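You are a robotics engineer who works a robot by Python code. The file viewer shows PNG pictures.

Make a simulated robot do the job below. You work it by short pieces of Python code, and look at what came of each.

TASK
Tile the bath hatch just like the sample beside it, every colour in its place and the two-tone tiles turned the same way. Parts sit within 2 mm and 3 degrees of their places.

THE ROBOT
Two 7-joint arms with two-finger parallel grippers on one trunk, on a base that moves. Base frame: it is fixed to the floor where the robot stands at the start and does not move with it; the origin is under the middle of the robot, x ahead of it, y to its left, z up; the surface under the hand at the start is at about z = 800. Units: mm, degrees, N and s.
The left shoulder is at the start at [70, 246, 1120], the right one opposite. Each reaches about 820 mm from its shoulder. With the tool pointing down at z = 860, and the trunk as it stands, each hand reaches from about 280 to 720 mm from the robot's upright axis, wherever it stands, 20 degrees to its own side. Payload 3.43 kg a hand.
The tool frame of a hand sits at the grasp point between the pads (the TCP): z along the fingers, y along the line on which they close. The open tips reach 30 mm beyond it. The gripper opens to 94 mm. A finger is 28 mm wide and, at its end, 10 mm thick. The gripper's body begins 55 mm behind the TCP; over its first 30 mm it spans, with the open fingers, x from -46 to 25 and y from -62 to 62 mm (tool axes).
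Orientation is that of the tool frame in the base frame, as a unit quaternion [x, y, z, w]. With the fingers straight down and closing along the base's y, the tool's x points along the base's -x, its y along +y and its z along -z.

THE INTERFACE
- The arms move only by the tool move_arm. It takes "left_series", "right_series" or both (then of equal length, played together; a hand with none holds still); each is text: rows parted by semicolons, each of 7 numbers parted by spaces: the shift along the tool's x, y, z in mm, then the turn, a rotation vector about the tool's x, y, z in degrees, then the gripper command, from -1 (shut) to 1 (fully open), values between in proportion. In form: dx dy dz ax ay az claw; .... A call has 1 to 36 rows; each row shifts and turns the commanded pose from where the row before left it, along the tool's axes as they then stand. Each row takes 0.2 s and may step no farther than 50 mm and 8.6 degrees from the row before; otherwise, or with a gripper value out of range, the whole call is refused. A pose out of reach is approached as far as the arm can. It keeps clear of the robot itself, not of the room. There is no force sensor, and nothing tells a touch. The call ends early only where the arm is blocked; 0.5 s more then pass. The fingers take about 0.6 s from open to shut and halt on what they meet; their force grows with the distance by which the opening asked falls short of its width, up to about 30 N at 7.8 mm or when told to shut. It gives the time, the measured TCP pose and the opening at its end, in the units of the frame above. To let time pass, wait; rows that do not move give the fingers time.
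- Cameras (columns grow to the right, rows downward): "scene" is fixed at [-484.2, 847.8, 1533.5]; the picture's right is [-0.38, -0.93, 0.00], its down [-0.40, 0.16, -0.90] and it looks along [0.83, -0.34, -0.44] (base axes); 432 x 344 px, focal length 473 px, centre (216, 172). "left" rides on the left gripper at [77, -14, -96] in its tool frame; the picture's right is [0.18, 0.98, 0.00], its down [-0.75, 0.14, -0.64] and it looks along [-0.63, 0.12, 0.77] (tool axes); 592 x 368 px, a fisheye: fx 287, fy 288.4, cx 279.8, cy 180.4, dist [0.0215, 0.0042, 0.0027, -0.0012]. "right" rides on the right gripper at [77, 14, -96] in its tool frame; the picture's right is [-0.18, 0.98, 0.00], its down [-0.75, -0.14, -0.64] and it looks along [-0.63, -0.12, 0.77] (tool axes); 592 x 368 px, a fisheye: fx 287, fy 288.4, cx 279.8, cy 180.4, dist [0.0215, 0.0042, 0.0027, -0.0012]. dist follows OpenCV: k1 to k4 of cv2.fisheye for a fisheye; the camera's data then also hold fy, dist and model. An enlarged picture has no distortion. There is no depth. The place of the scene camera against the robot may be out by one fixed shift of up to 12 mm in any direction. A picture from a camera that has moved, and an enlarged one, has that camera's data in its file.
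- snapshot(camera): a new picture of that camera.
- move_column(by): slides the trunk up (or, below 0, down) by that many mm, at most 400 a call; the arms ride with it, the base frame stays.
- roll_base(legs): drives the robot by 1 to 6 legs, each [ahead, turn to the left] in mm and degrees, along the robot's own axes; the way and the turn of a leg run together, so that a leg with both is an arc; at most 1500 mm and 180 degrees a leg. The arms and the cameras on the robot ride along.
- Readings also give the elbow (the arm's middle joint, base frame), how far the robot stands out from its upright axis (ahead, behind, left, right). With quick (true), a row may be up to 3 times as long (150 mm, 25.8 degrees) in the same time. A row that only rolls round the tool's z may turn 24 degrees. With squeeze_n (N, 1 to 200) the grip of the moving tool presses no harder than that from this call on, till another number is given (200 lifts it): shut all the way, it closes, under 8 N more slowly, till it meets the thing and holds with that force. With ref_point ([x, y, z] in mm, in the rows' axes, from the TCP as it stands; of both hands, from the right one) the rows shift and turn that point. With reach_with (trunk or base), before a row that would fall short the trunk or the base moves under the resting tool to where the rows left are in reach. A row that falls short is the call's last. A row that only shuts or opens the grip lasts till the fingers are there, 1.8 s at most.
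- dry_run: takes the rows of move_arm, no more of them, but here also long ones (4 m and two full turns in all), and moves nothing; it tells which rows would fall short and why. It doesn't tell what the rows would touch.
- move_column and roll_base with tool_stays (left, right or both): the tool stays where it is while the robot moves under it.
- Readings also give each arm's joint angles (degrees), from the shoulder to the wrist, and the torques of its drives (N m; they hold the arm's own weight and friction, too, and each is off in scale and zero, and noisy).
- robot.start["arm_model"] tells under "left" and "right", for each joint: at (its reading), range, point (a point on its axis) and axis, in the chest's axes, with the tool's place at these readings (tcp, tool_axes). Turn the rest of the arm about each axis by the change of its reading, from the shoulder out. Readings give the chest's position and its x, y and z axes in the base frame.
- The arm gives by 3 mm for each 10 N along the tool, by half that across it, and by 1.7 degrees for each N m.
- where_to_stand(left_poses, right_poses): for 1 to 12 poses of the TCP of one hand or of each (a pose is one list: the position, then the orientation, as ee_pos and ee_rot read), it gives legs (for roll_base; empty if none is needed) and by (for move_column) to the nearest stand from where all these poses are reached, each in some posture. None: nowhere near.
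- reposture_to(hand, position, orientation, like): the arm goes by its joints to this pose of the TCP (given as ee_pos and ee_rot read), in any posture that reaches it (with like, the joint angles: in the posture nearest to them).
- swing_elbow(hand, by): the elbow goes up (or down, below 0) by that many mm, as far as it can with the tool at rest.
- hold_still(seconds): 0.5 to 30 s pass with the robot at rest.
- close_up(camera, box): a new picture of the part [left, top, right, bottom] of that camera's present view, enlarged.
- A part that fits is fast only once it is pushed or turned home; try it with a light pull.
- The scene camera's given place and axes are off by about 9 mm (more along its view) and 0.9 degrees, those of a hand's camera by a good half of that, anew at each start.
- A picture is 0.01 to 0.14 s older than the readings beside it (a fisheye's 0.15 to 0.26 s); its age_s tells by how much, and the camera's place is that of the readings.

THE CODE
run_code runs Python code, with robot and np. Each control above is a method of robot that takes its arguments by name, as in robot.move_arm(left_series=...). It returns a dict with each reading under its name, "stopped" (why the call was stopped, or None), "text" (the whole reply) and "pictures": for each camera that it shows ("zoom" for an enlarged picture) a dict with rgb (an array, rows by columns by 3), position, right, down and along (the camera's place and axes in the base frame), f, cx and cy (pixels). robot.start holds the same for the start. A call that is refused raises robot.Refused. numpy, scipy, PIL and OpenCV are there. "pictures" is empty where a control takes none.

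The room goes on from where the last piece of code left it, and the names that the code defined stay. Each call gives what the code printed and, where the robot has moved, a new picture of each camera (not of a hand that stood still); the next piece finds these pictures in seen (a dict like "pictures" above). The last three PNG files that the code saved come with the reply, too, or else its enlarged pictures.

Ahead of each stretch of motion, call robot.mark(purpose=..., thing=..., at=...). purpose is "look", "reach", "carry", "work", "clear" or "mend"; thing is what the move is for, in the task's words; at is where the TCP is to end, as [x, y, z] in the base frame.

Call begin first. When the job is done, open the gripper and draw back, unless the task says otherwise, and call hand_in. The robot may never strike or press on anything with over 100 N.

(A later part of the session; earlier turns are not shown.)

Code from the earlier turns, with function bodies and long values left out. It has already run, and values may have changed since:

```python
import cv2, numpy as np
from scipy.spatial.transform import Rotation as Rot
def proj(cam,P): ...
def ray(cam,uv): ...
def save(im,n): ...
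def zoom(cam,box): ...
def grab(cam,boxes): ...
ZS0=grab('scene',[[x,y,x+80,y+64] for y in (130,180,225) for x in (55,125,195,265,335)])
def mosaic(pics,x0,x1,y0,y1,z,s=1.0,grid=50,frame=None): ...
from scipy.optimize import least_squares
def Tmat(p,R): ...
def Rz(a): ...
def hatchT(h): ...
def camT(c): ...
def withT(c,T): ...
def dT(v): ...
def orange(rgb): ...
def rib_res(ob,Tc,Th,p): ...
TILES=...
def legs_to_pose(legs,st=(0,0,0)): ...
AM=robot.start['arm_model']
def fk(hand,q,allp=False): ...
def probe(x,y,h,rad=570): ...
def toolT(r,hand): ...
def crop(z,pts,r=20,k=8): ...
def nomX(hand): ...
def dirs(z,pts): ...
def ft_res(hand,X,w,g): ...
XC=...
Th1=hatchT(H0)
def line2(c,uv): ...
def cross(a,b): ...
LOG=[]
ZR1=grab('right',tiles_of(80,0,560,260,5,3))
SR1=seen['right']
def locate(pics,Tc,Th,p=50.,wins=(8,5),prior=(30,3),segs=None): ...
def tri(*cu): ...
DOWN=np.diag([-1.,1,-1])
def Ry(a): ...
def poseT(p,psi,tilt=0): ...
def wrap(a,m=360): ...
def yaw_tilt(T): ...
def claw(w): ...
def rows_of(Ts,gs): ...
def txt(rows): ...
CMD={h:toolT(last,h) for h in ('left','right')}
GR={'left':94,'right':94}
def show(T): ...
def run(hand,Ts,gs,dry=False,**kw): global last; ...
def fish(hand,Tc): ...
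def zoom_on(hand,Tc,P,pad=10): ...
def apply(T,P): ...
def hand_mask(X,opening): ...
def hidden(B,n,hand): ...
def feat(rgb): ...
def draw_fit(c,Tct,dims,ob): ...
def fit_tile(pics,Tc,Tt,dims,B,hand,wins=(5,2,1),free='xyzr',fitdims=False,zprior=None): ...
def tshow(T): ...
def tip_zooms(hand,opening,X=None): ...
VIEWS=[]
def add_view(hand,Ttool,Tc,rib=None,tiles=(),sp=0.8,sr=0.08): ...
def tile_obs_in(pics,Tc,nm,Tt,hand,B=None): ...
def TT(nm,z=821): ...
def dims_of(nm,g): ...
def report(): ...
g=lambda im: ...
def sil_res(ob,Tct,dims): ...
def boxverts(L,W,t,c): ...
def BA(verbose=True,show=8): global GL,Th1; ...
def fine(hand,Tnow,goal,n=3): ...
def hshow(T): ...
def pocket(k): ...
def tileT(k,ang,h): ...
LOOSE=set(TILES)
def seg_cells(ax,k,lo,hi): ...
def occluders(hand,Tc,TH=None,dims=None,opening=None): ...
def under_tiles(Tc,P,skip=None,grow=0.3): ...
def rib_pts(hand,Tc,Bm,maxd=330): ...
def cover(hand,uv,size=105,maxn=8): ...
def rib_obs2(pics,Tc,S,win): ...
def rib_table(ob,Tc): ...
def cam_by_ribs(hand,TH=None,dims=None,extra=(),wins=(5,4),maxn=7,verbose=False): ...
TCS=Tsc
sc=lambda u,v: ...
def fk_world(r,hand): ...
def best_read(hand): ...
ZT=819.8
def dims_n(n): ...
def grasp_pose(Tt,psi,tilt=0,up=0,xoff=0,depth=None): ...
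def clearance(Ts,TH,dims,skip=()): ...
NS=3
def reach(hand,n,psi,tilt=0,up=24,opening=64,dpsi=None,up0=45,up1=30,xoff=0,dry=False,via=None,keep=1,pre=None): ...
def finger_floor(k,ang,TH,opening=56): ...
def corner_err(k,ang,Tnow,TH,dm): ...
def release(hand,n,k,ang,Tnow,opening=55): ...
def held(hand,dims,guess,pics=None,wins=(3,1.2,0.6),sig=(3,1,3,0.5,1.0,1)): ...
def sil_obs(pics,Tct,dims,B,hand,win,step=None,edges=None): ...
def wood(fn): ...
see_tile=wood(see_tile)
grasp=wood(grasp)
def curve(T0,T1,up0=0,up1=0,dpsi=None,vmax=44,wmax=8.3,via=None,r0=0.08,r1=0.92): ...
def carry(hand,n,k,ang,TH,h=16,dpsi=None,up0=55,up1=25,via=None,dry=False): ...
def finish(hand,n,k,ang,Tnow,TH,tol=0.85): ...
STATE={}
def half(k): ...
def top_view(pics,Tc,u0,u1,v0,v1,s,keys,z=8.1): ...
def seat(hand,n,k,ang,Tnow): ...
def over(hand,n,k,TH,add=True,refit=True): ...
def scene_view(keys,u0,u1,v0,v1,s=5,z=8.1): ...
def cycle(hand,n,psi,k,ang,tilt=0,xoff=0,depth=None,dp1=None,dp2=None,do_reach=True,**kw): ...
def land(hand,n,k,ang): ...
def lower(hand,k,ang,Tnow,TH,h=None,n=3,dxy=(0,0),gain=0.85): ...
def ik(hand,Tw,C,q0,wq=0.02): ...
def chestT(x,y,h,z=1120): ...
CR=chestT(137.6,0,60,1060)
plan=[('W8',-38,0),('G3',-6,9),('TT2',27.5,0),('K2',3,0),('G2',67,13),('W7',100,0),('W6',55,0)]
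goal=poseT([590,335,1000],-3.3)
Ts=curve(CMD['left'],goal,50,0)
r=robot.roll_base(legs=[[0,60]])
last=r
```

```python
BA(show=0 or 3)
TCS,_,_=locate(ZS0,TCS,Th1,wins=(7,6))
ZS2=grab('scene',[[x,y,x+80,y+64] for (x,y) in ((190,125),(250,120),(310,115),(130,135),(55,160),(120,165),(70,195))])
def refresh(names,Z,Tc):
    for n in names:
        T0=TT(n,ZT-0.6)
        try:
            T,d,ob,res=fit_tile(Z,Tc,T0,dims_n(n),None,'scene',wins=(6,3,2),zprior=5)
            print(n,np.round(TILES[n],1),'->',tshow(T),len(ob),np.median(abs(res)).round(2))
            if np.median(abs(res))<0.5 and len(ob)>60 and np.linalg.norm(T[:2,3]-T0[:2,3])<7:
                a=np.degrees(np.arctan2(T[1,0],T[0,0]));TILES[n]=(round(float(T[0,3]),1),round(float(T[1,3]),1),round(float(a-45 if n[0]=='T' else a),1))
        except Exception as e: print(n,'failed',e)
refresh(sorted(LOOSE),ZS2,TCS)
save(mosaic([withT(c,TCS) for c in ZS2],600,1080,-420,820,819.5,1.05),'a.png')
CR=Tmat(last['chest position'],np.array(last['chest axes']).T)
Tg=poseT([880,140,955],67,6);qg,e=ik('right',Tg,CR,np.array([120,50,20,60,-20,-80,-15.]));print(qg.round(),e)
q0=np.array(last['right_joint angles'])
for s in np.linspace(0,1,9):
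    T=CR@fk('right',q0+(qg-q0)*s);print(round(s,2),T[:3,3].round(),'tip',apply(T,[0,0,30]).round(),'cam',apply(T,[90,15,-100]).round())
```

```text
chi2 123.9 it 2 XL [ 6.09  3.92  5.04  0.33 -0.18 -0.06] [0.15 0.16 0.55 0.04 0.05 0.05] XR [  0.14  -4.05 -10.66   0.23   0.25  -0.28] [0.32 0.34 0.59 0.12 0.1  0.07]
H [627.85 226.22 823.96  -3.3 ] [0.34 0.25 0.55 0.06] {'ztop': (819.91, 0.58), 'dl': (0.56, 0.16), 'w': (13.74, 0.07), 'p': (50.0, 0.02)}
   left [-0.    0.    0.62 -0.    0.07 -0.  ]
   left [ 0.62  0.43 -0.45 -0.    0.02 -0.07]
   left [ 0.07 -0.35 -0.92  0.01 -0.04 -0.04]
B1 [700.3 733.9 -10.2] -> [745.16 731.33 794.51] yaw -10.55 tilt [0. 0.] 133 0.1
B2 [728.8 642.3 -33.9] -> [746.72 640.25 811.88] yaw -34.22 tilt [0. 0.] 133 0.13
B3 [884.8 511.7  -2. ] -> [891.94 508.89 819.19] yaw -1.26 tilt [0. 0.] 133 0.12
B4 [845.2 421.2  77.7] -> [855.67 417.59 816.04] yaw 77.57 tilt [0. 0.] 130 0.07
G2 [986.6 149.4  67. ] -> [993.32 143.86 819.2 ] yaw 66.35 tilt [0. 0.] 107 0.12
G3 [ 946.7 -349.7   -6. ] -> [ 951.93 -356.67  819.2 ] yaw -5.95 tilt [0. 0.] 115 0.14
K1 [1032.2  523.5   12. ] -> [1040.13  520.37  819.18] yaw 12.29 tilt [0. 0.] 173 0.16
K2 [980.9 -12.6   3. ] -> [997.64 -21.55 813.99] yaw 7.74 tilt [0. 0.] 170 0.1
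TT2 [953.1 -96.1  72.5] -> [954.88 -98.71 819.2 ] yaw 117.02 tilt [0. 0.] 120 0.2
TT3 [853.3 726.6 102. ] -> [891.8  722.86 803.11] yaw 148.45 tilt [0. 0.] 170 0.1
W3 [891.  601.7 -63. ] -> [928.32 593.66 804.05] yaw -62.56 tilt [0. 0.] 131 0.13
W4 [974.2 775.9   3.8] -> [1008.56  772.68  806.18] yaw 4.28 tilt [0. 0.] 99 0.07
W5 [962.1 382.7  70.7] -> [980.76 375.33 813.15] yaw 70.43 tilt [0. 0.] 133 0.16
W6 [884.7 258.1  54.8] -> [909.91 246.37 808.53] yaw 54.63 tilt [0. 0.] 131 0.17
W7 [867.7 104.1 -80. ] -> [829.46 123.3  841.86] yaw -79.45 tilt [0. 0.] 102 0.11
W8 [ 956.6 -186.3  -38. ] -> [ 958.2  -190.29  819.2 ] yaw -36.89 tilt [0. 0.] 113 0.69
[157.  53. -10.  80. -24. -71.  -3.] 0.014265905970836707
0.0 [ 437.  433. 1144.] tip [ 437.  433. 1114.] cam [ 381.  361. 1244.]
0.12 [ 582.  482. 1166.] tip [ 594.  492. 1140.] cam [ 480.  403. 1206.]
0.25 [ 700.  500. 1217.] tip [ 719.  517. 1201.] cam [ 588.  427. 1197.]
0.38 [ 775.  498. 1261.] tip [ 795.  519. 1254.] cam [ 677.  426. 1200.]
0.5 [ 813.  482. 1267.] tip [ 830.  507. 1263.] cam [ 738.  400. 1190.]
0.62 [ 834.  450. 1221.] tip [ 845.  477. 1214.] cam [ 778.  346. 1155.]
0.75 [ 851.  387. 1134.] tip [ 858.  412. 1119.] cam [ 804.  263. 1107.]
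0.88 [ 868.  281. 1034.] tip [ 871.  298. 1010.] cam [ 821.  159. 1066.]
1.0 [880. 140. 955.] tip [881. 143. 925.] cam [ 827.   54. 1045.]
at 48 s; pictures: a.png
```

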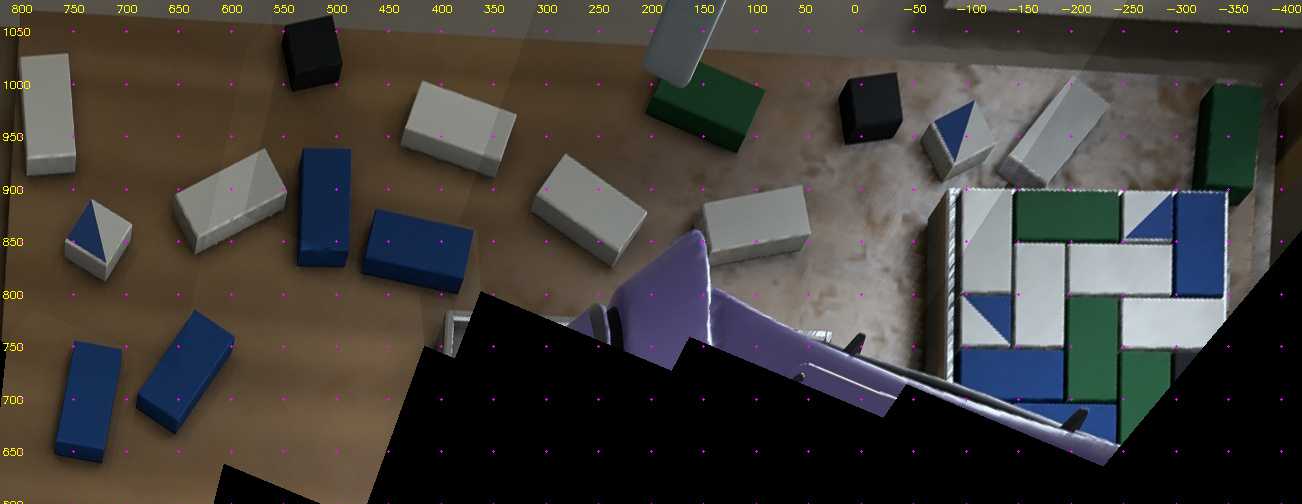

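```python
def refresh(names,Z,Tc,hand='scene',Bm=None,upd=True):
    Ci=np.linalg.inv(Tc)
    for n in names:
        T0=TT(n,ZT);v=np.zeros(3);mk=lambda v:T0@dT(np.r_[v[0],v[1],0,0,0,v[2]])
        try:
            for win in (7,4,2):
                ob=sil_obs(Z,Ci@mk(v),dims_n(n),Bm,hand,win)
                v=least_squares(lambda v:np.r_[sil_res(ob,Ci@mk(v),dims_n(n)),v*0.01],v,loss='soft_l1',f_scale=0.3).x
            T=mk(v);res=sil_res(ob,Ci@T,dims_n(n));print(n,np.round(TILES[n],1),'->',tshow(T),len(ob),np.median(abs(res)).round(2))
            if upd and np.median(abs(res))<0.5 and len(ob)>60:
                a=np.degrees(np.arctan2(T[1,0],T[0,0]));TILES[n]=(round(float(T[0,3]),1),round(float(T[1,3]),1),round(float(a-45 if n[0]=='T' else a),1))
        except Exception as e: print(n,'failed',e)
TR1,_,_=locate(ZR1,VIEWS[3]['Tc'],Th1,wins=(5,))
refresh(['G2','K2','TT2','W8','W7','W6','W5','K1','B3','B4'],sorted(ZR1,key=lambda c:-c['f']),VIEWS[3]['Tc'],'right',hand_mask(XC['right'],94))
refresh(sorted(LOOSE),ZS2,TCS,upd=False)
Tg=poseT([830,145,965],66.5,5);qg,e=ik('right',Tg,CR,np.array([130,50,10,70,-20,-75,-10.]));print(qg.round(),e)
robot.mark(purpose='reach',thing='green tile',at=[984,140,845])
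try:
    r=robot.reposture_to(hand='right',position=[float(v) for v in Tg[:3,3]],orientation=[float(v) for v in Rot.from_matrix(Tg[:3,:3]).as_quat()],like=[float(v) for v in qg])
    last=r;print(r['text'])
except robot.Refused as e: print('refused',e)
```

```text
numpy/_core/fromnumeric.py:3860: RuntimeWarning: Mean of empty slice.
  return _methods._mean(a, axis=axis, dtype=dtype,
numpy/_core/_methods.py:144: RuntimeWarning: invalid value encountered in scalar divide
  ret = ret.dtype.type(ret / rcount)
G2 [986.6 149.4  67. ] -> [986.6 149.4 819.8] yaw 67.00 tilt [0. 0.] 0 nan
K2 [980.9 -12.6   3. ] -> [986.51 -13.31 819.8 ] yaw 7.76 tilt [0. 0.] 171 0.08
TT2 [954.9 -98.7  72. ] -> [955.12 -97.77 819.8 ] yaw 117.27 tilt [0. 0.] 174 0.38
W8 [ 956.6 -186.3  -38. ] -> [ 958.42 -188.9   819.8 ] yaw -37.99 tilt [0. 0.] 132 1.03
W7 [867.7 104.1 -80. ] -> [872.81 101.01 819.8 ] yaw -79.37 tilt [0. 0.] 37 0.14
W6 [884.7 258.1  54.8] -> [887.08 258.27 819.8 ] yaw 54.73 tilt [0. 0.] 93 0.21
W5 [962.1 382.7  70.7] -> [965.6  383.44 819.8 ] yaw 70.51 tilt [0. 0.] 131 0.53
K1 [1032.2  523.5   12. ] -> [1038.81  523.05  819.8 ] yaw 12.45 tilt [0. 0.] 164 0.07
B3 [884.8 511.7  -2. ] -> [890.26 511.23 819.8 ] yaw -1.29 tilt [0. 0.] 133 0.24
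B4 [845.2 421.2  77.7] -> [848.28 421.88 819.8 ] yaw 77.68 tilt [0. 0.] 133 0.66
B1 [700.3 733.9 -10.2] -> [704.71 734.97 819.8 ] yaw -10.31 tilt [0. 0.] 133 0.7
B2 [728.8 642.3 -33.9] -> [733.36 642.45 819.8 ] yaw -34.20 tilt [0. 0.] 133 0.29
B3 [890.3 511.2  -1.3] -> [890.78 509.15 819.8 ] yaw -1.23 tilt [0. 0.] 133 0.12
B4 [845.2 421.2  77.7] -> [848.66 419.83 819.8 ] yaw 77.60 tilt [0. 0.] 129 0.07
G2 [986.6 149.4  67. ] -> [991.95 144.34 819.8 ] yaw 66.23 tilt [0. 0.] 117 0.16
G3 [ 946.7 -349.7   -6. ] -> [ 950.67 -355.64  819.8 ] yaw -6.08 tilt [0. 0.] 114 0.15
K1 [1038.8  523.1   12.5] -> [1038.84  520.63  819.8 ] yaw 12.35 tilt [0. 0.] 173 0.18
K2 [986.5 -13.3   7.8] -> [985.73 -14.6  819.8 ] yaw 7.74 tilt [0. 0.] 170 0.15
TT2 [955.1 -97.8  72.3] -> [953.71 -97.96 819.8 ] yaw 117.16 tilt [0. 0.] 128 0.23
TT3 [853.3 726.6 102. ] -> [860.65 725.62 819.8 ] yaw 148.33 tilt [0. 0.] 171 0.41
W3 [891.  601.7 -63. ] -> [897.66 599.65 819.8 ] yaw -62.80 tilt [0. 0.] 126 0.45
W4 [974.2 775.9   3.8] -> [980.87 774.44 819.8 ] yaw 4.17 tilt [0. 0.] 101 0.34
W5 [962.1 382.7  70.7] -> [966.73 379.84 819.8 ] yaw 70.62 tilt [0. 0.] 133 0.5
W6 [887.1 258.3  54.7] -> [888.99 254.95 819.8 ] yaw 55.42 tilt [0. 0.] 130 0.64
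W7 [867.7 104.1 -80. ] -> [872.27  98.8  819.8 ] yaw -79.71 tilt [0. 0.] 104 0.17
W8 [ 956.6 -186.3  -38. ] -> [ 956.63 -189.38  819.8 ] yaw -37.50 tilt [0. 0.] 114 0.73
[ 168.   84.   13.   93.  -52. -103.   31.] 0.048616816866340194
clock: 53.5
left_ee_pos: [61.2, 558.9, 1001.1]
left_ee_rot: [-0.485, 0.875, -0.003, 0.0]
left_opening: 64.0
left_joint angles: [158.7, 54.1, 19.2, 111.8, -34.8, -86.9, 52.0]
left_joint torques: [6.8, -4.74, 8.3, -3.01, -0.03, -0.14, 0.16]
left_elbow: [-202.6, 368.3, 1275.0]
right_ee_pos: [830.1, 145.2, 965.3]
right_ee_rot: [-0.548, 0.835, 0.027, 0.035]
right_opening: 94.1
right_joint angles: [165.3, 85.1, 16.5, 92.4, -51.9, -104.6, 31.7]
right_joint torques: [8.74, -13.06, 10.04, 0.26, -0.29, 0.01, 0.06]
right_elbow: [658.3, -158.4, 1143.9]
trunk travel left (down, up): [-700.0, 140.0]
robot x, y, heading: [135.7, -0.6, 61.7]
stands out: [514.0, 272.0, 555.0, 608.0]
chest position: [138.1, 0.7, 1119.8]
chest axes: [[0.478, 0.8783, -0.0001], [-0.8783, 0.478, 0.0001], [0.0001, 0.0, 1.0]]
at 53 s; pictures: scene, right
```

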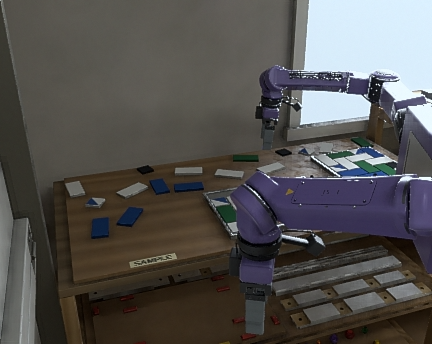

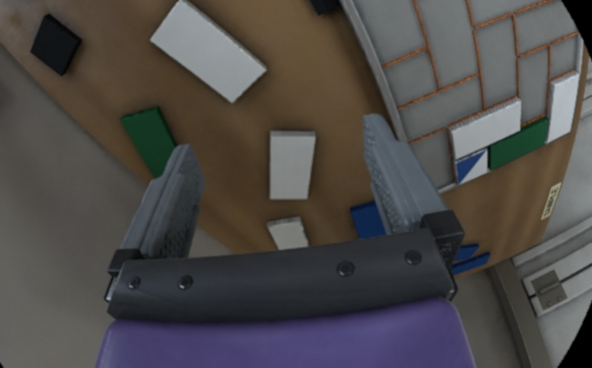

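```python
TILES.update(G2=(991.5,146,66.3),G3=(950.5,-354,-6),TT3=(859,727,103.3),W3=(896,601,-62.8),W4=(979,776,4.2),W5=(965,382,70.6),W7=(872.5,100,-79.5),W8=(957,-189,-37.7),B1=(703,735,-10.3),B2=(732,643,-34.2),B4=(848,421,77.6))
ZT=820.0
CMD['right']=best_read('right');GR['right']=94;CMD['right']=poseT(CMD['right'][:3,3],*yaw_tilt(CMD['right']))
T=grasp_pose(TT('G2',ZT),66.3,12);print(run('right',[CMD['right'],T],64,dry=True))
r=reach('right','G2',66.3,12,up=27,up0=-25,up1=45,keep=0)
if r: ok,Tr,Tt=see_tile('right','G2',66.3);print(ok)
```

```text
every row is in reach
reach G2 11 rows, clearance (20.5, 'G2')
t 55.7 rows 11 stopped None | cmd [988.99 140.29 872.74] yaw 66.30 tilt 12.00 side 0.00 | read [988.  139.1 870.3] yaw 66.28 tilt 11.97 side -0.14 open 63.8
   q [105.8, 60.2, 34.4, 37.7, -21.8, -74.6, -19.6] chest [138.1, 0.7, 1119.7] elbow [677.5, -32.2, 1136.7]
tile G2 [991.18 145.67 821.06] yaw 66.48 tilt [0. 0.] moved [-0.3 -0.3  1.1] edges [46, 20, 21, 46] rms 0.05
True
at 56 s; pictures: scene, right, a.png
```

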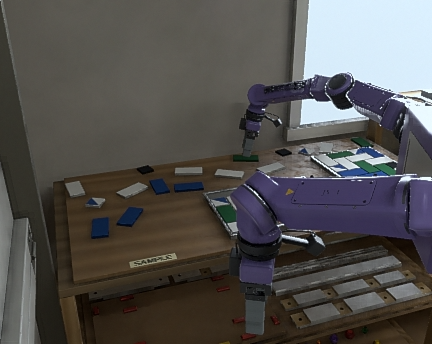

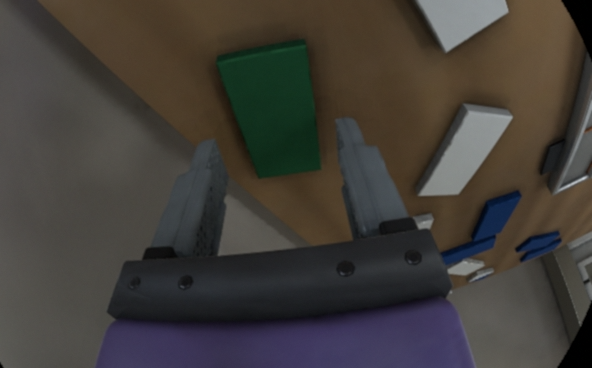

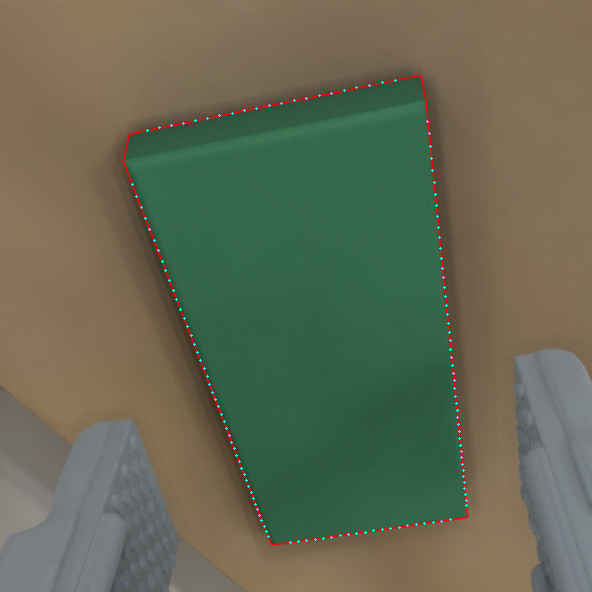

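```python
def go_on(hand,n,k,ang,Tr,Tt,tilt=0,xoff=0,depth=None,dp2=None):
    ok,TH=grasp(hand,n,Tr,Tt,tilt,xoff,depth);STATE.update(TH=TH)
    if not ok or 30-TH[2,3]<2.2: print('STOP: grip not as expected');return False
    r=carry(hand,n,k,ang,TH,dpsi=dp2)
    if not r or r['stopped']: print('STOP: carry');return False
    Tnow,TH=over(hand,n,k,TH);STATE.update(Tnow=Tnow,TH=TH);return True
go_on('right','G2','K',90,Tr,Tt,tilt=12,depth=3.8)
```

```text
t 57.7 rows 7 stopped None | cmd [988.87 140.52 848.16] yaw 66.51 tilt 12.02 side 0.14 | read [988.9 140.6 845.6] yaw 66.28 tilt 11.97 side -0.14 open 46.2
   q [101.0, 59.2, 35.3, 35.9, -19.7, -72.0, -22.1] chest [138.5, 0.8, 1119.7] elbow [675.0, -27.3, 1126.5]
in hand: xyz [-1.76 -0.01 26.46] depth 3.54 rot [ 0.02 12.03  0.04] 78 0.015
carry G2 to K 15 rows, clearance (6.2, 'hatch') top 893
t 61.0 rows 15 stopped None | cmd [628.86 243.95 873.57] yaw 86.66 tilt 12.03 side 0.00 | read [628.9 243.4 873.9] yaw 86.60 tilt 12.17 side 0.20 open 46.2
   q [142.8, 68.2, 20.6, 121.7, -71.2, -62.9, 35.1] chest [137.6, -0.2, 1119.4] elbow [663.2, -100.9, 1196.2]
in hand: xyz [-1.77 -0.04 26.63] depth 3.37 rot [-0.   12.09  0.01] 77 0.02
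ribs 82 of 86 rms 0.027 dev [ 0.29  0.17  0.07 -0.11  0.02  0.15] sd [0.06 0.08 0.08 0.06 0.06 0.03]
tile over K error [-0.22 -0.75] h 16.22 [-0.22 24.25 24.32] yaw 89.81 tilt [0.13 0.36]
at 61 s; pictures: scene, right, a.png, b.png
```

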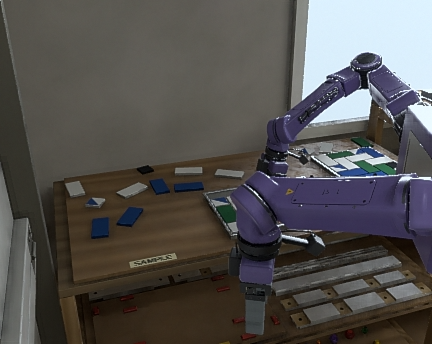

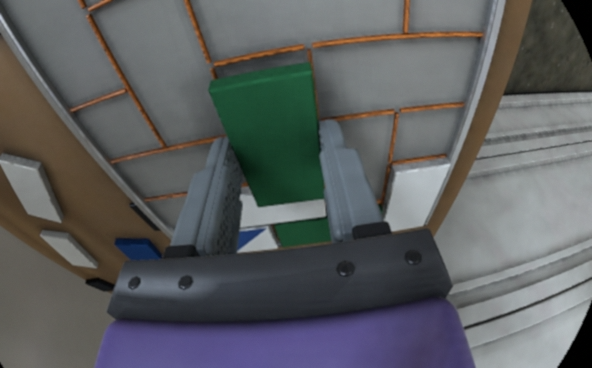

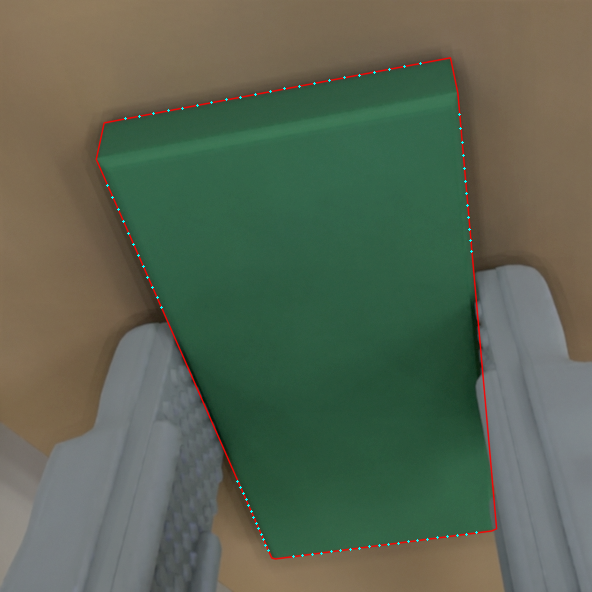

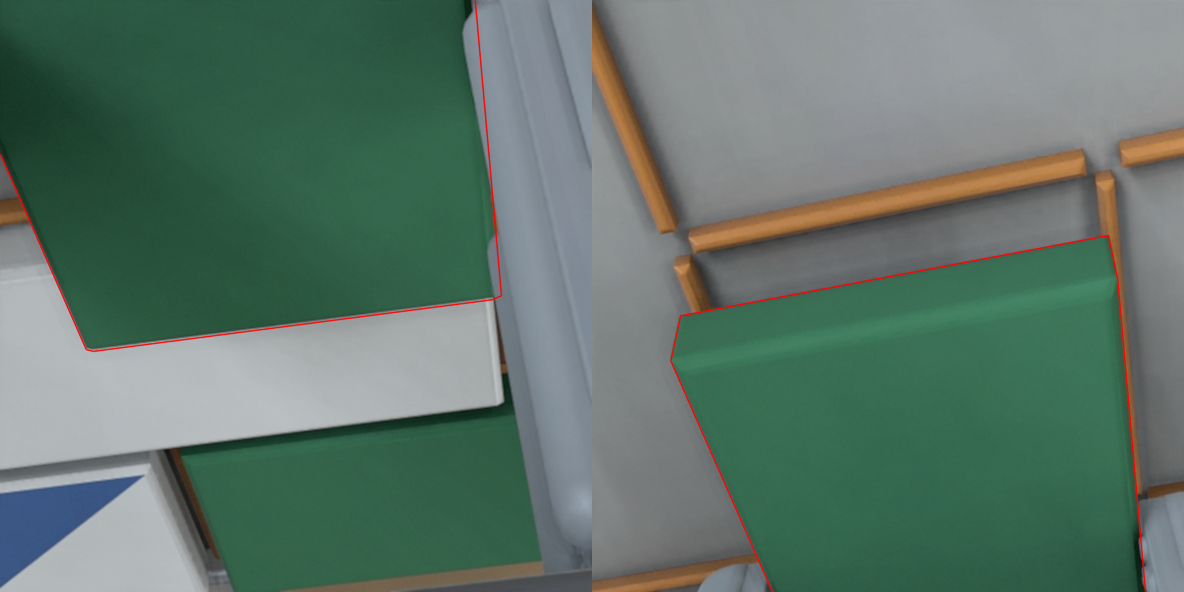

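```python
_ff=finger_floor
def finger_floor(k,ang,TH,opening=56): return max(2.7,_ff(k,ang,TH,opening))
land('right','G2','K',90)
```

```text
lower to h 2.7
t 62.2 rows 6 stopped None | cmd [629.18 244.54 860.05] yaw 86.79 tilt 12.03 side 0.00 | read [628.6 245.1 859.4] yaw 86.58 tilt 12.02 side 0.03 open 46.2
   q [139.7, 66.8, 20.8, 120.7, -73.2, -59.8, 34.9] chest [137.6, -0.2, 1119.4] elbow [664.7, -93.9, 1194.8]
in hand: xyz [-1.81  0.02 26.54] depth 3.46 rot [-0.09 12.14  0.01] 78 0.024
ribs 71 of 77 rms 0.034 dev [ 0.19 -0.89  0.24 -0.28 -0.09  0.17] sd [0.06 0.07 0.07 0.05 0.06 0.03]
tile over K error [0.43 1.04] h 1.57 [ 0.43 26.04  9.67] yaw 89.81 tilt [0.08 0.36]
corner error 1.13
lower to h 2.7
t 63.1 rows 4 stopped None | cmd [628.77 243.68 861.18] yaw 86.92 tilt 12.03 side 0.00 | read [629.1 244.3 859.9] yaw 87.09 tilt 12.09 side 0.23 open 46.2
   q [140.0, 67.1, 20.7, 120.9, -73.1, -60.0, 34.3] chest [137.7, -0.2, 1119.4] elbow [665.0, -95.0, 1196.2]
in hand: xyz [-1.69  0.06 26.35] depth 3.65 rot [-0.02 12.25 -0.03] 76 0.024
ribs 72 of 78 rms 0.039 dev [ 0.27 -0.08  0.01 -0.11 -0.02  0.14] sd [0.06 0.07 0.07 0.05 0.05 0.03]
tile over K error [0.1  0.15] h 2.27 [ 0.1  25.15 10.37] yaw 90.31 tilt [0.08 0.38]
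corner error 0.3
t 64.1 rows 3 stopped None | cmd [628.77 243.68 861.18] yaw 86.92 tilt 12.03 side 0.00 | read [628.2 244.1 861. ] yaw 87.09 tilt 12.09 side 0.23 open 55.2
   q [140.2, 67.1, 20.7, 120.9, -72.9, -60.1, 34.3] chest [137.6, -0.3, 1119.4] elbow [665.0, -95.0, 1196.2]
ribs 64 of 73 rms 0.027 dev [ 0.01 -1.02  0.35 -0.05 -0.03  0.16] sd [0.06 0.07 0.07 0.06 0.06 0.03]
at 64 s; pictures: scene, right, b.png, c.png
```

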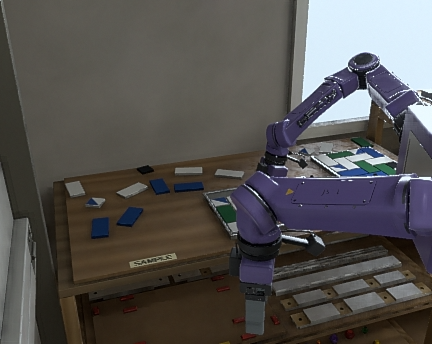

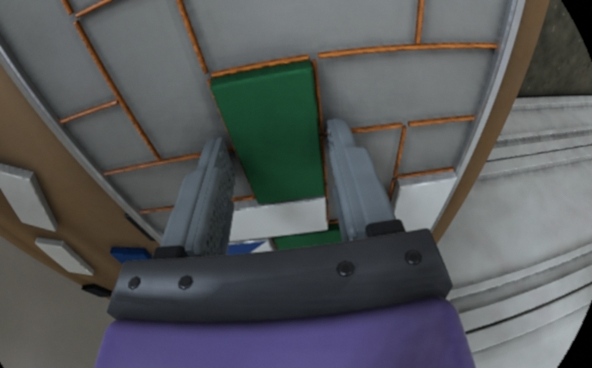

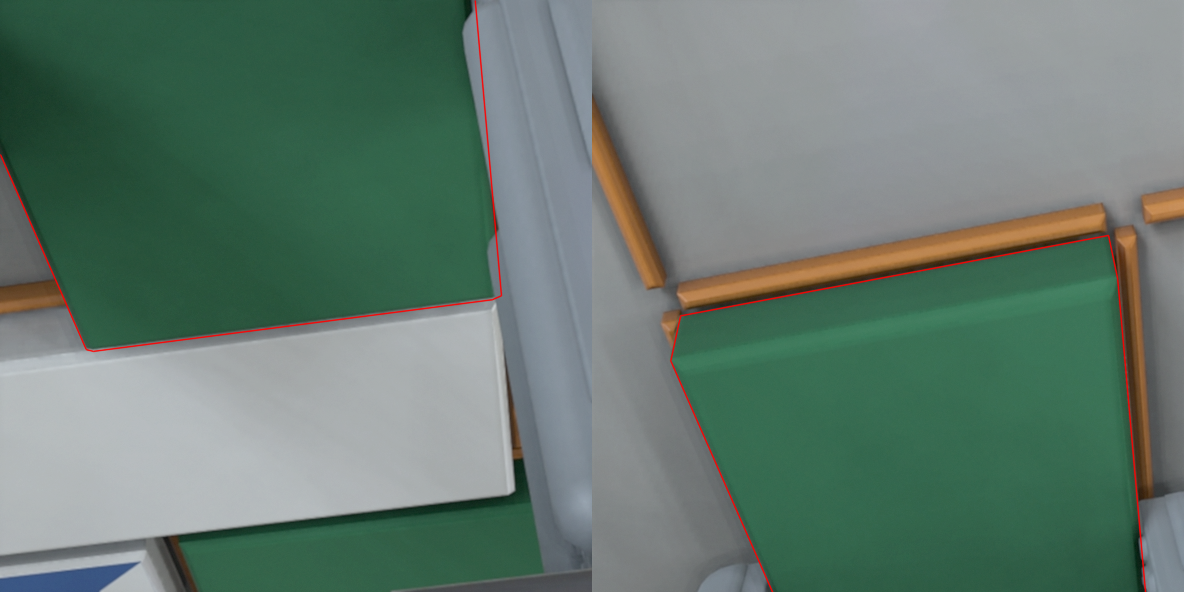

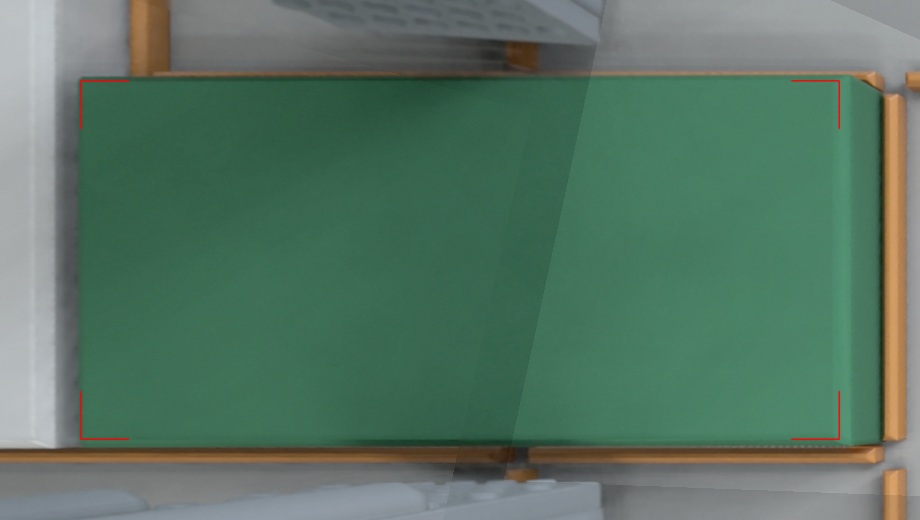

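```python
zp=zoom('scene',[330,70,432,160]);save(g(cv2.resize(zp['rgb'],None,fx=2,fy=2,interpolation=cv2.INTER_CUBIC)),'a.png')
Z=[withT(c,VIEWS[3]['Tc']) for c in ZR1+[SR1]]
save(g(cv2.resize(SR1['rgb'][60:368,0:260],None,fx=3,fy=3,interpolation=cv2.INTER_CUBIC)),'b.png')
c=withT(zp,TCS)
for P in ([1050,-480,800],[1050,-480,900],[1000,-420,810],[1060,-520,800]): print(P,(proj(c,np.array(P,float))*2).round(),((proj(Z[-1],np.array(P,float))-[0,60])*3).round())
```

```text
[1050, -480, 800] [396. 490.] [439. 514.]
[1050, -480, 900] [420. 321.] [403. 608.]
[1000, -420, 810] [367. 517.] [467. 478.]
[1060, -520, 800] [442. 474.] [409. 524.]
at 64 s; pictures: a.png, b.png
```

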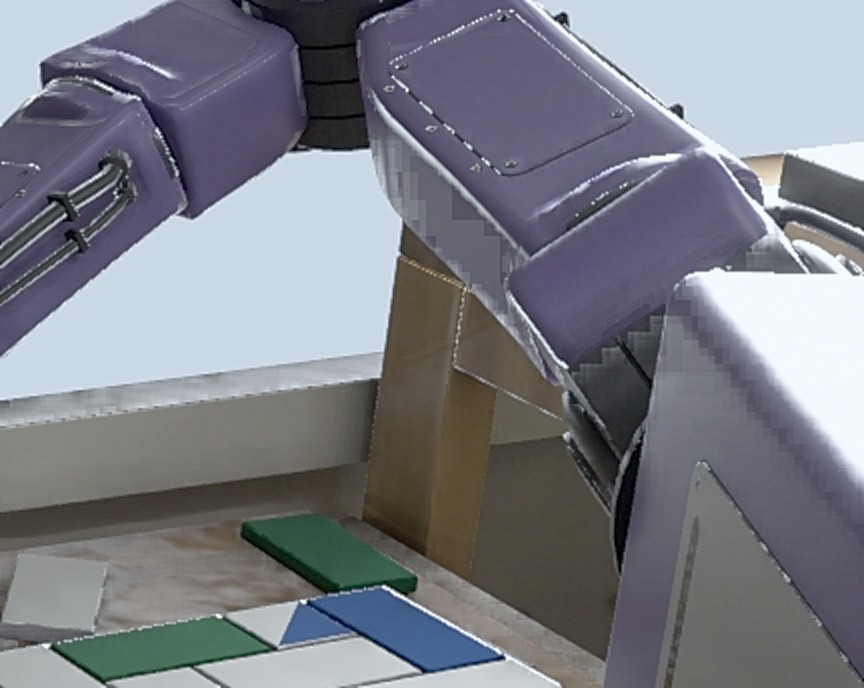

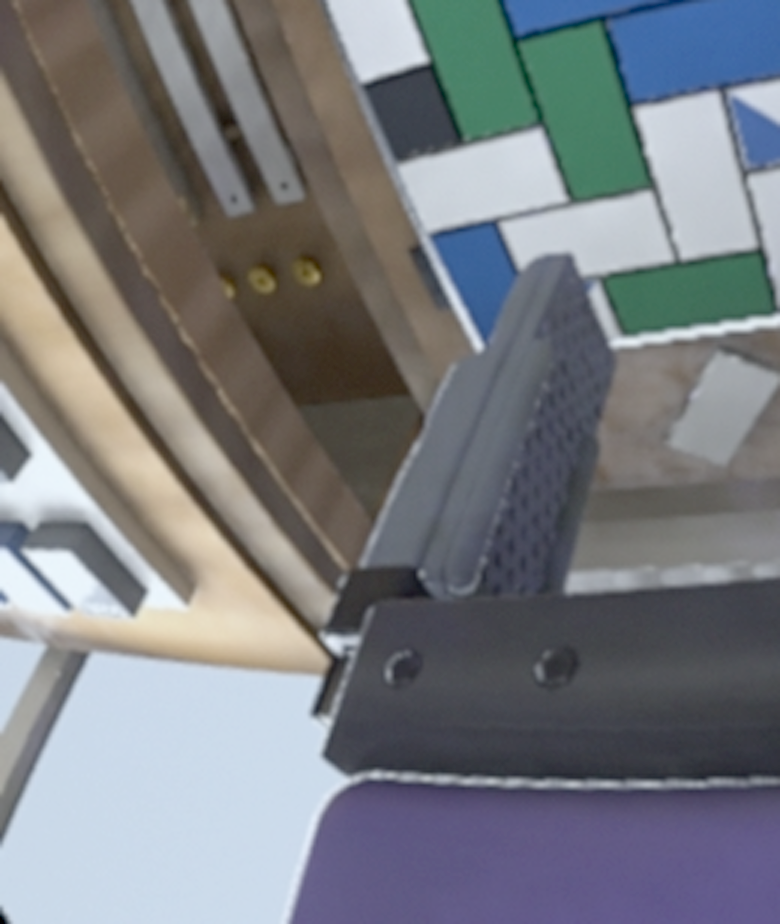

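```python
cr=Z[-1];sc=lambda u,v:np.array([u/2,v/2]);rc=lambda u,v:np.array([u/3,v/3+60])
def plane(c,a,b): n=np.cross(ray(c,a),ray(c,b));return n/np.linalg.norm(n),c['position']
def on(c,uv,pl): d=ray(c,uv);return (c['position']+d*((pl[1]-c['position'])@pl[0])/(d@pl[0])).round()
for nm,(a,b) in dict(apron_top=((22,0),(345,570)),apron_bot=((200,225),(365,515)),top_side_low=((0,100),(330,600)),top_edge=((0,190),(325,640))).items():
    pl=plane(cr,rc(*a),rc(*b));print(nm,[on(c,sc(*p),pl).tolist() for p in ((400,258),(465,290),(455,370),(560,418),(403,220))])
```

```text
apron_top [[1056.0, -466.0, 936.0], [996.0, -461.0, 936.0], [1209.0, -650.0, 798.0], [1086.0, -624.0, 811.0], [971.0, -392.0, 990.0]]
apron_bot [[912.0, -344.0, 992.0], [856.0, -338.0, 992.0], [988.0, -455.0, 894.0], [882.0, -434.0, 904.0], [856.0, -295.0, 1032.0]]
top_side_low [[1194.0, -582.0, 883.0], [1137.0, -585.0, 879.0], [1447.0, -859.0, 696.0], [1317.0, -839.0, 705.0], [1078.0, -482.0, 950.0]]
top_edge [[1454.0, -803.0, 782.0], [1390.0, -807.0, 777.0], [1937.0, -1290.0, 483.0], [1760.0, -1252.0, 502.0], [1270.0, -646.0, 878.0]]
at 64 s; pictures: none, as the robot has not moved
```

```python
def lower(hand,k,ang,Tnow,TH,h=None,n=3,dxy=(0,0)):
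    h=finger_floor(k,ang,TH) if h is None else h
    M=Tnow@TH;goal=tileT(k,ang,h);goal[:3,3]+=Th1[:3,:2]@np.array(dxy,float);e=goal[:2,3]-M[:2,3];m=np.linalg.norm(e)
    goal[:2,3]=M[:2,3]+e*(max(0.5*m,m-0.5)/max(m,1e-6) if n>1 else 0.85);goal=goal@np.linalg.inv(TH)
    if np.degrees(np.linalg.norm(M[2,:2]))<1.5:
        dps=wrap(yaw_tilt(goal)[0]-yaw_tilt(Tnow)[0])*0.7;c=apply(goal,TH[:3,3]);goal[:3,:3]=Rz(dps)@Tnow[:3,:3];goal[:3,3]=c-goal[:3,:3]@TH[:3,3]
    Ts=fine(hand,Tnow,goal,n);Ts+=[Ts[-1]]*NS;print('lower to h',round(h,2))
    return run(hand,Ts,42)
def land(hand,n,k,ang): return finish(hand,n,k,ang,STATE['Tnow'],STATE['TH'],tol=1.05)
BA(show=4)
r=reach('right','G3',-6,10,up=27,up0=40,up1=35)
if r: ok,Tr,Tt=see_tile('right','G3',-6);print(ok)
```

```text
chi2 141.4 it 2 XL [ 6.06  3.93  5.    0.33 -0.17 -0.08] [0.14 0.15 0.45 0.04 0.05 0.05] XR [ -0.06  -3.97 -10.58   0.26   0.3   -0.17] [0.21 0.17 0.47 0.05 0.07 0.05]
H [627.85 226.18 824.    -3.27] [0.26 0.24 0.42 0.06] {'ztop': (820.09, 0.47), 'dl': (0.56, 0.13), 'w': (13.74, 0.06), 'p': (50.0, 0.02)}
   right [ 0.16  0.    0.77  0.01  0.06 -0.  ]
   right [ 0.19 -0.02  0.04 -0.02  0.01  0.06]
   right [-0.4  -0.29 -0.12 -0.08 -0.05  0.05]
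   right [-0.19 -0.11 -0.17 -0.03 -0.01  0.05]
reach G3 22 rows, clearance (8.1, 'hatch')
t 69.0 rows 22 stopped None | cmd [ 945.32 -353.46  872.94] yaw -6.00 tilt 10.00 side 0.00 | read [ 944.3 -352.5  871.9] yaw -6.00 tilt 9.89 side -0.17 open 64.1
   q [138.1, 117.0, 81.0, 41.9, -95.4, -105.1, 24.9] chest [137.9, 0.4, 1119.4] elbow [595.6, -244.9, 1040.8]
tile G3 [ 950.25 -354.09  819.67] yaw -5.49 tilt [0. 0.] moved [-0.2 -0.1 -0.3] edges [46, 20, 21, 46] rms 0.111
True
at 69 s; pictures: scene, right, a.png
```

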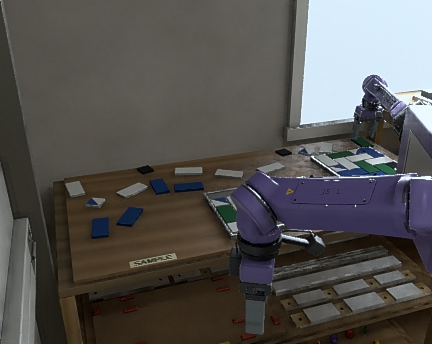

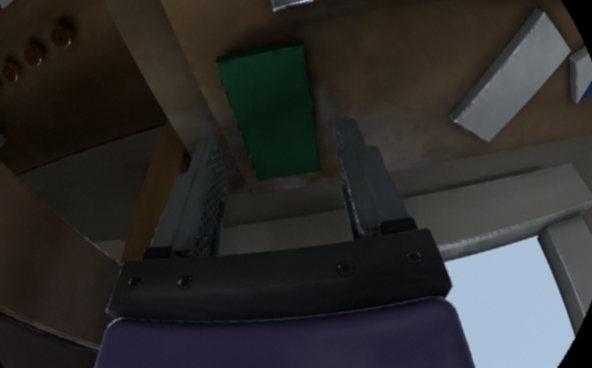

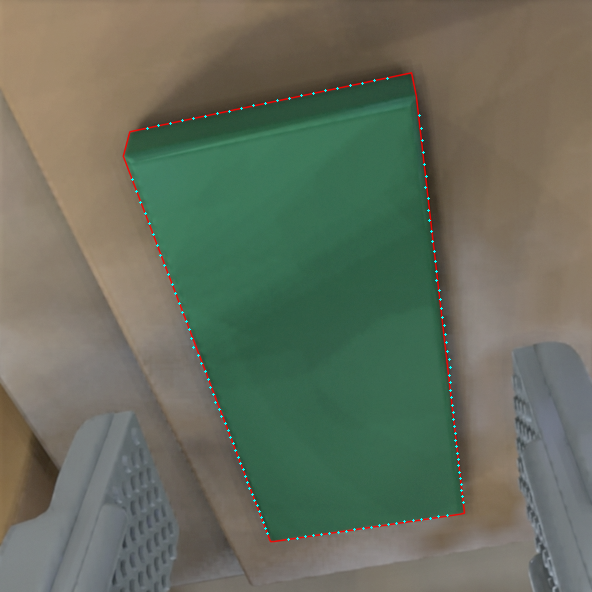

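```python
go_on('right','G3','H',90,Tr,Tt,tilt=10,depth=3.8)
```

```text
t 71.7 rows 7 stopped None | cmd [ 945.86 -354.15  847.13] yaw -5.48 tilt 10.12 side 0.17 | read [ 945.8 -353.6  846.2] yaw -5.50 tilt 9.98 side 0.25 open 46.1
   q [139.8, 116.4, 76.5, 37.5, -95.4, -99.4, 20.3] chest [137.8, 0.6, 1119.4] elbow [598.1, -242.7, 1036.1]
in hand: xyz [-0.17  0.05 26.34] depth 3.66 rot [-0.32 10.26 -0.06] 78 0.094
carry G3 to H 20 rows, clearance (6.1, 'hatch') top 898
t 75.8 rows 20 stopped None | cmd [676.12 193.51 873.99] yaw 86.81 tilt 10.26 side 0.00 | read [676.5 192.8 872.5] yaw 86.41 tilt 10.31 side -0.08 open 46.1
   q [151.1, 90.9, 18.5, 120.2, -72.6, -84.7, 30.0] chest [137.6, 0.4, 1122.7] elbow [653.8, -169.0, 1114.2]
in hand: xyz [-0.42 -0.   26.62] depth 3.38 rot [-0.27 10.03  0.02] 80 0.019
ribs 79 of 79 rms 0.034 dev [-0.68 -0.06 -1.02 -0.05  0.11 -0.18] sd [0.06 0.07 0.11 0.04 0.04 0.03]
tile over H error [ 0.53 -0.24] h 15.64 [ 50.53 -25.24  23.74] yaw 89.78 tilt [-0.06 -0.38]
at 76 s; pictures: scene, right, a.png, b.png
```

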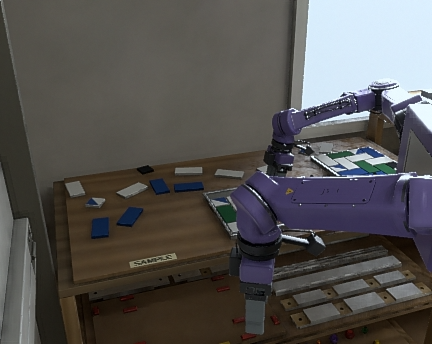

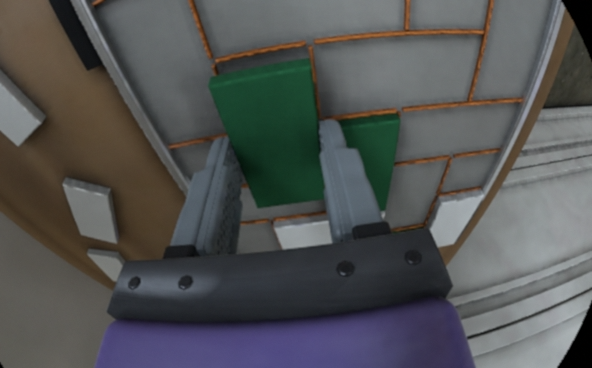

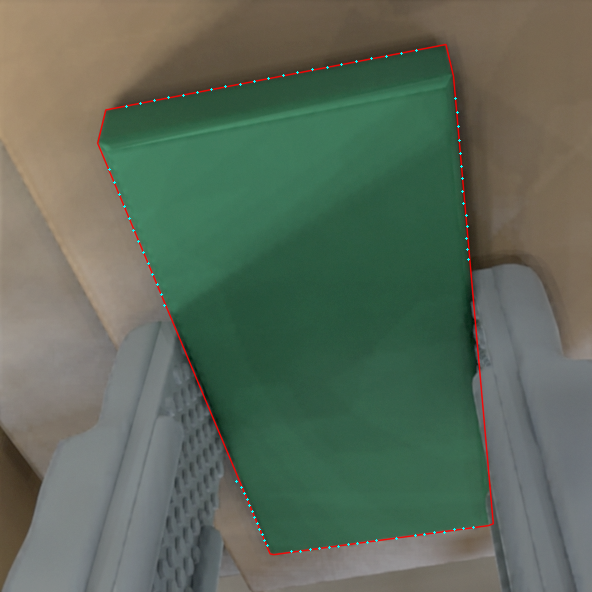

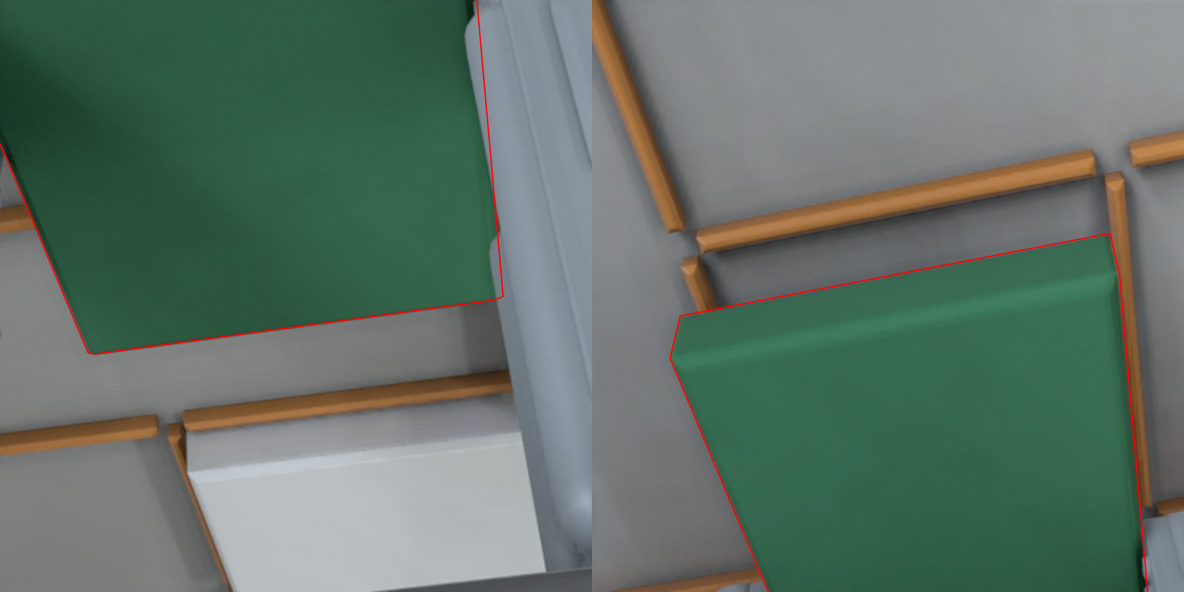

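```python
land('right','G3','H',90)
```

```text
lower to h 5.39
t 77.1 rows 6 stopped None | cmd [675.86 193.66 863.74] yaw 86.96 tilt 10.26 side -0.00 | read [676.1 193.5 862.8] yaw 87.06 tilt 10.15 side -0.15 open 46.1
   q [150.3, 89.7, 17.7, 119.9, -73.3, -82.1, 28.8] chest [137.5, -0.3, 1119.5] elbow [653.6, -165.3, 1113.6]
in hand: xyz [-0.51 -0.03 26.73] depth 3.27 rot [-0.26 10.01  0.02] 80 0.021
ribs 73 of 74 rms 0.023 dev [-0.73  0.29 -0.06 -0.07 -0.03  0.01] sd [0.07 0.06 0.1  0.04 0.03 0.03]
tile over H error [-0.3   0.66] h 4.99 [ 49.7  -24.34  13.09] yaw 90.25 tilt [-0.08 -0.39]
corner error 0.75
t 78.1 rows 3 stopped None | cmd [675.86 193.66 863.74] yaw 86.96 tilt 10.26 side -0.00 | read [676.1 193.5 862.7] yaw 87.06 tilt 10.15 side -0.15 open 55.1
   q [150.3, 89.6, 17.7, 119.9, -73.3, -82.0, 28.8] chest [137.4, -0.4, 1119.5] elbow [653.6, -165.3, 1113.6]
ribs 75 of 76 rms 0.027 dev [-0.73  0.3  -0.16 -0.11 -0.04  0.03] sd [0.07 0.06 0.09 0.03 0.03 0.03]
at 78 s; pictures: scene, right, b.png, c.png
```

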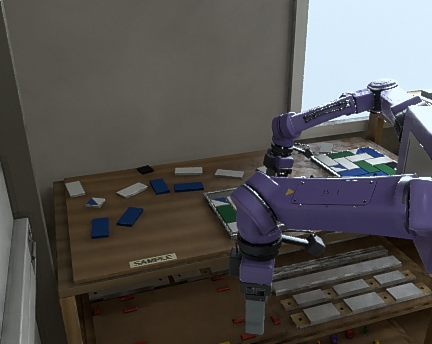

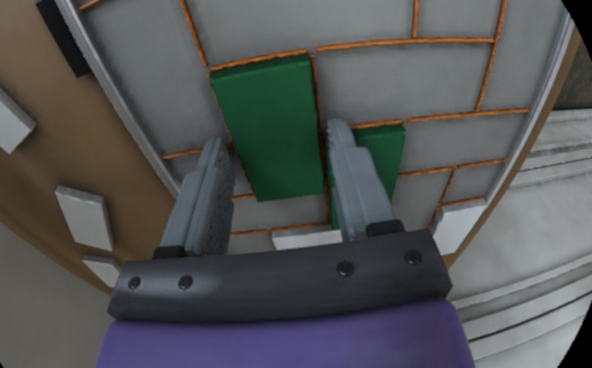

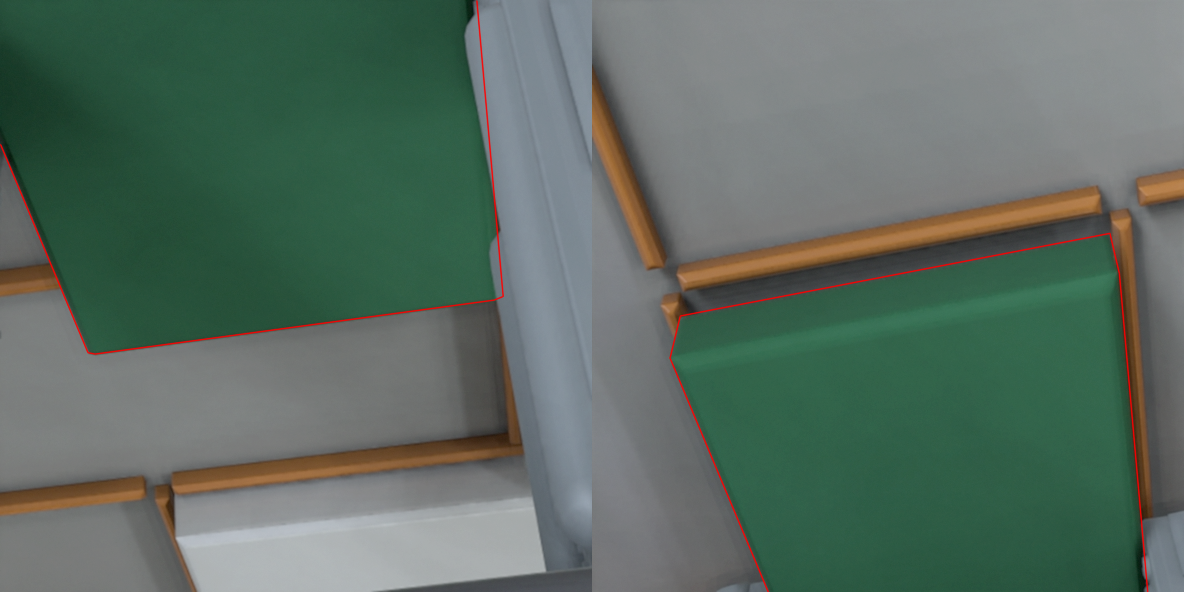

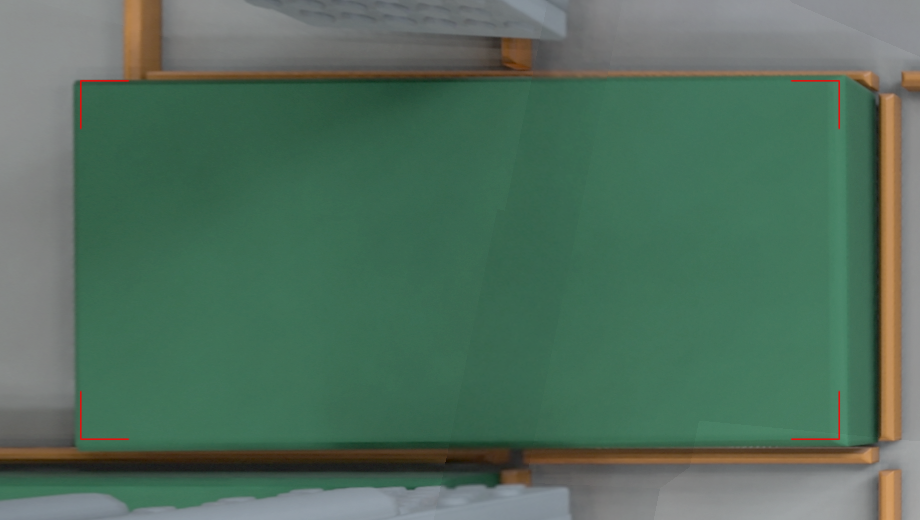

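```python
cycle('right','K2',7.7,'C',0,up0=40,up1=30)
```

```text
reach K2 16 rows, clearance (12.3, 'hatch')
t 81.4 rows 16 stopped None | cmd [986.5 -13.3 870.4] yaw 7.70 tilt 0.00 side 0.00 | read [985.2 -13.8 870. ] yaw 7.68 tilt 0.01 side 0.11 open 64.1
   q [118.4, 73.8, 26.5, 42.2, -31.6, -86.7, 38.0] chest [137.6, 0.3, 1121.6] elbow [672.8, -101.5, 1142.5]
tile K2 [984.68 -13.89 819.8 ] yaw 7.68 tilt [0. 0.] moved [-1.8 -0.6 -0.2] edges [44, 44, 44, 44] rms 0.039
t 83.4 rows 7 stopped None | cmd [985.41 -13.37 846.63] yaw 7.71 tilt 0.02 side -0.09 | read [985.3 -12.  845.8] yaw 7.68 tilt 0.01 side 0.11 open 45.7
   q [112.3, 72.5, 27.0, 40.9, -28.5, -82.6, 35.0] chest [137.6, 0.2, 1121.6] elbow [672.9, -94.5, 1133.0]
in hand: xyz [ 0.92  0.01 25.87] depth 4.13 rot [-0.08  0.45  0.09] 98 0.014
carry K2 to C 14 rows, clearance (6.0, 'hatch') top 893
t 86.3 rows 14 stopped None | cmd [728.61 220.41 873.97] yaw -3.36 tilt 0.00 side 0.00 | read [729.4 219.9 873.8] yaw -3.44 tilt 0.01 side -0.23 open 45.7
   q [134.6, 66.2, 26.1, 101.1, -54.6, -78.4, 109.5] chest [137.3, 1.8, 1121.8] elbow [670.8, -81.9, 1192.4]
in hand: xyz [ 0.85 -0.04 26.12] depth 3.88 rot [-0.11  0.62  0.06] 98 0.025
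ribs 46 of 47 rms 0.033 dev [-0.11 -0.01  1.14  0.01 -0.08 -0.06] sd [0.2  0.13 0.11 0.07 0.08 0.06]
tile over C error [ 0.97 -0.59] h 14.7 [100.97  -0.59  22.8 ] yaw -0.02 tilt [-0.37 -0.32]
at 86 s; pictures: scene, right, a.png, b.png
```

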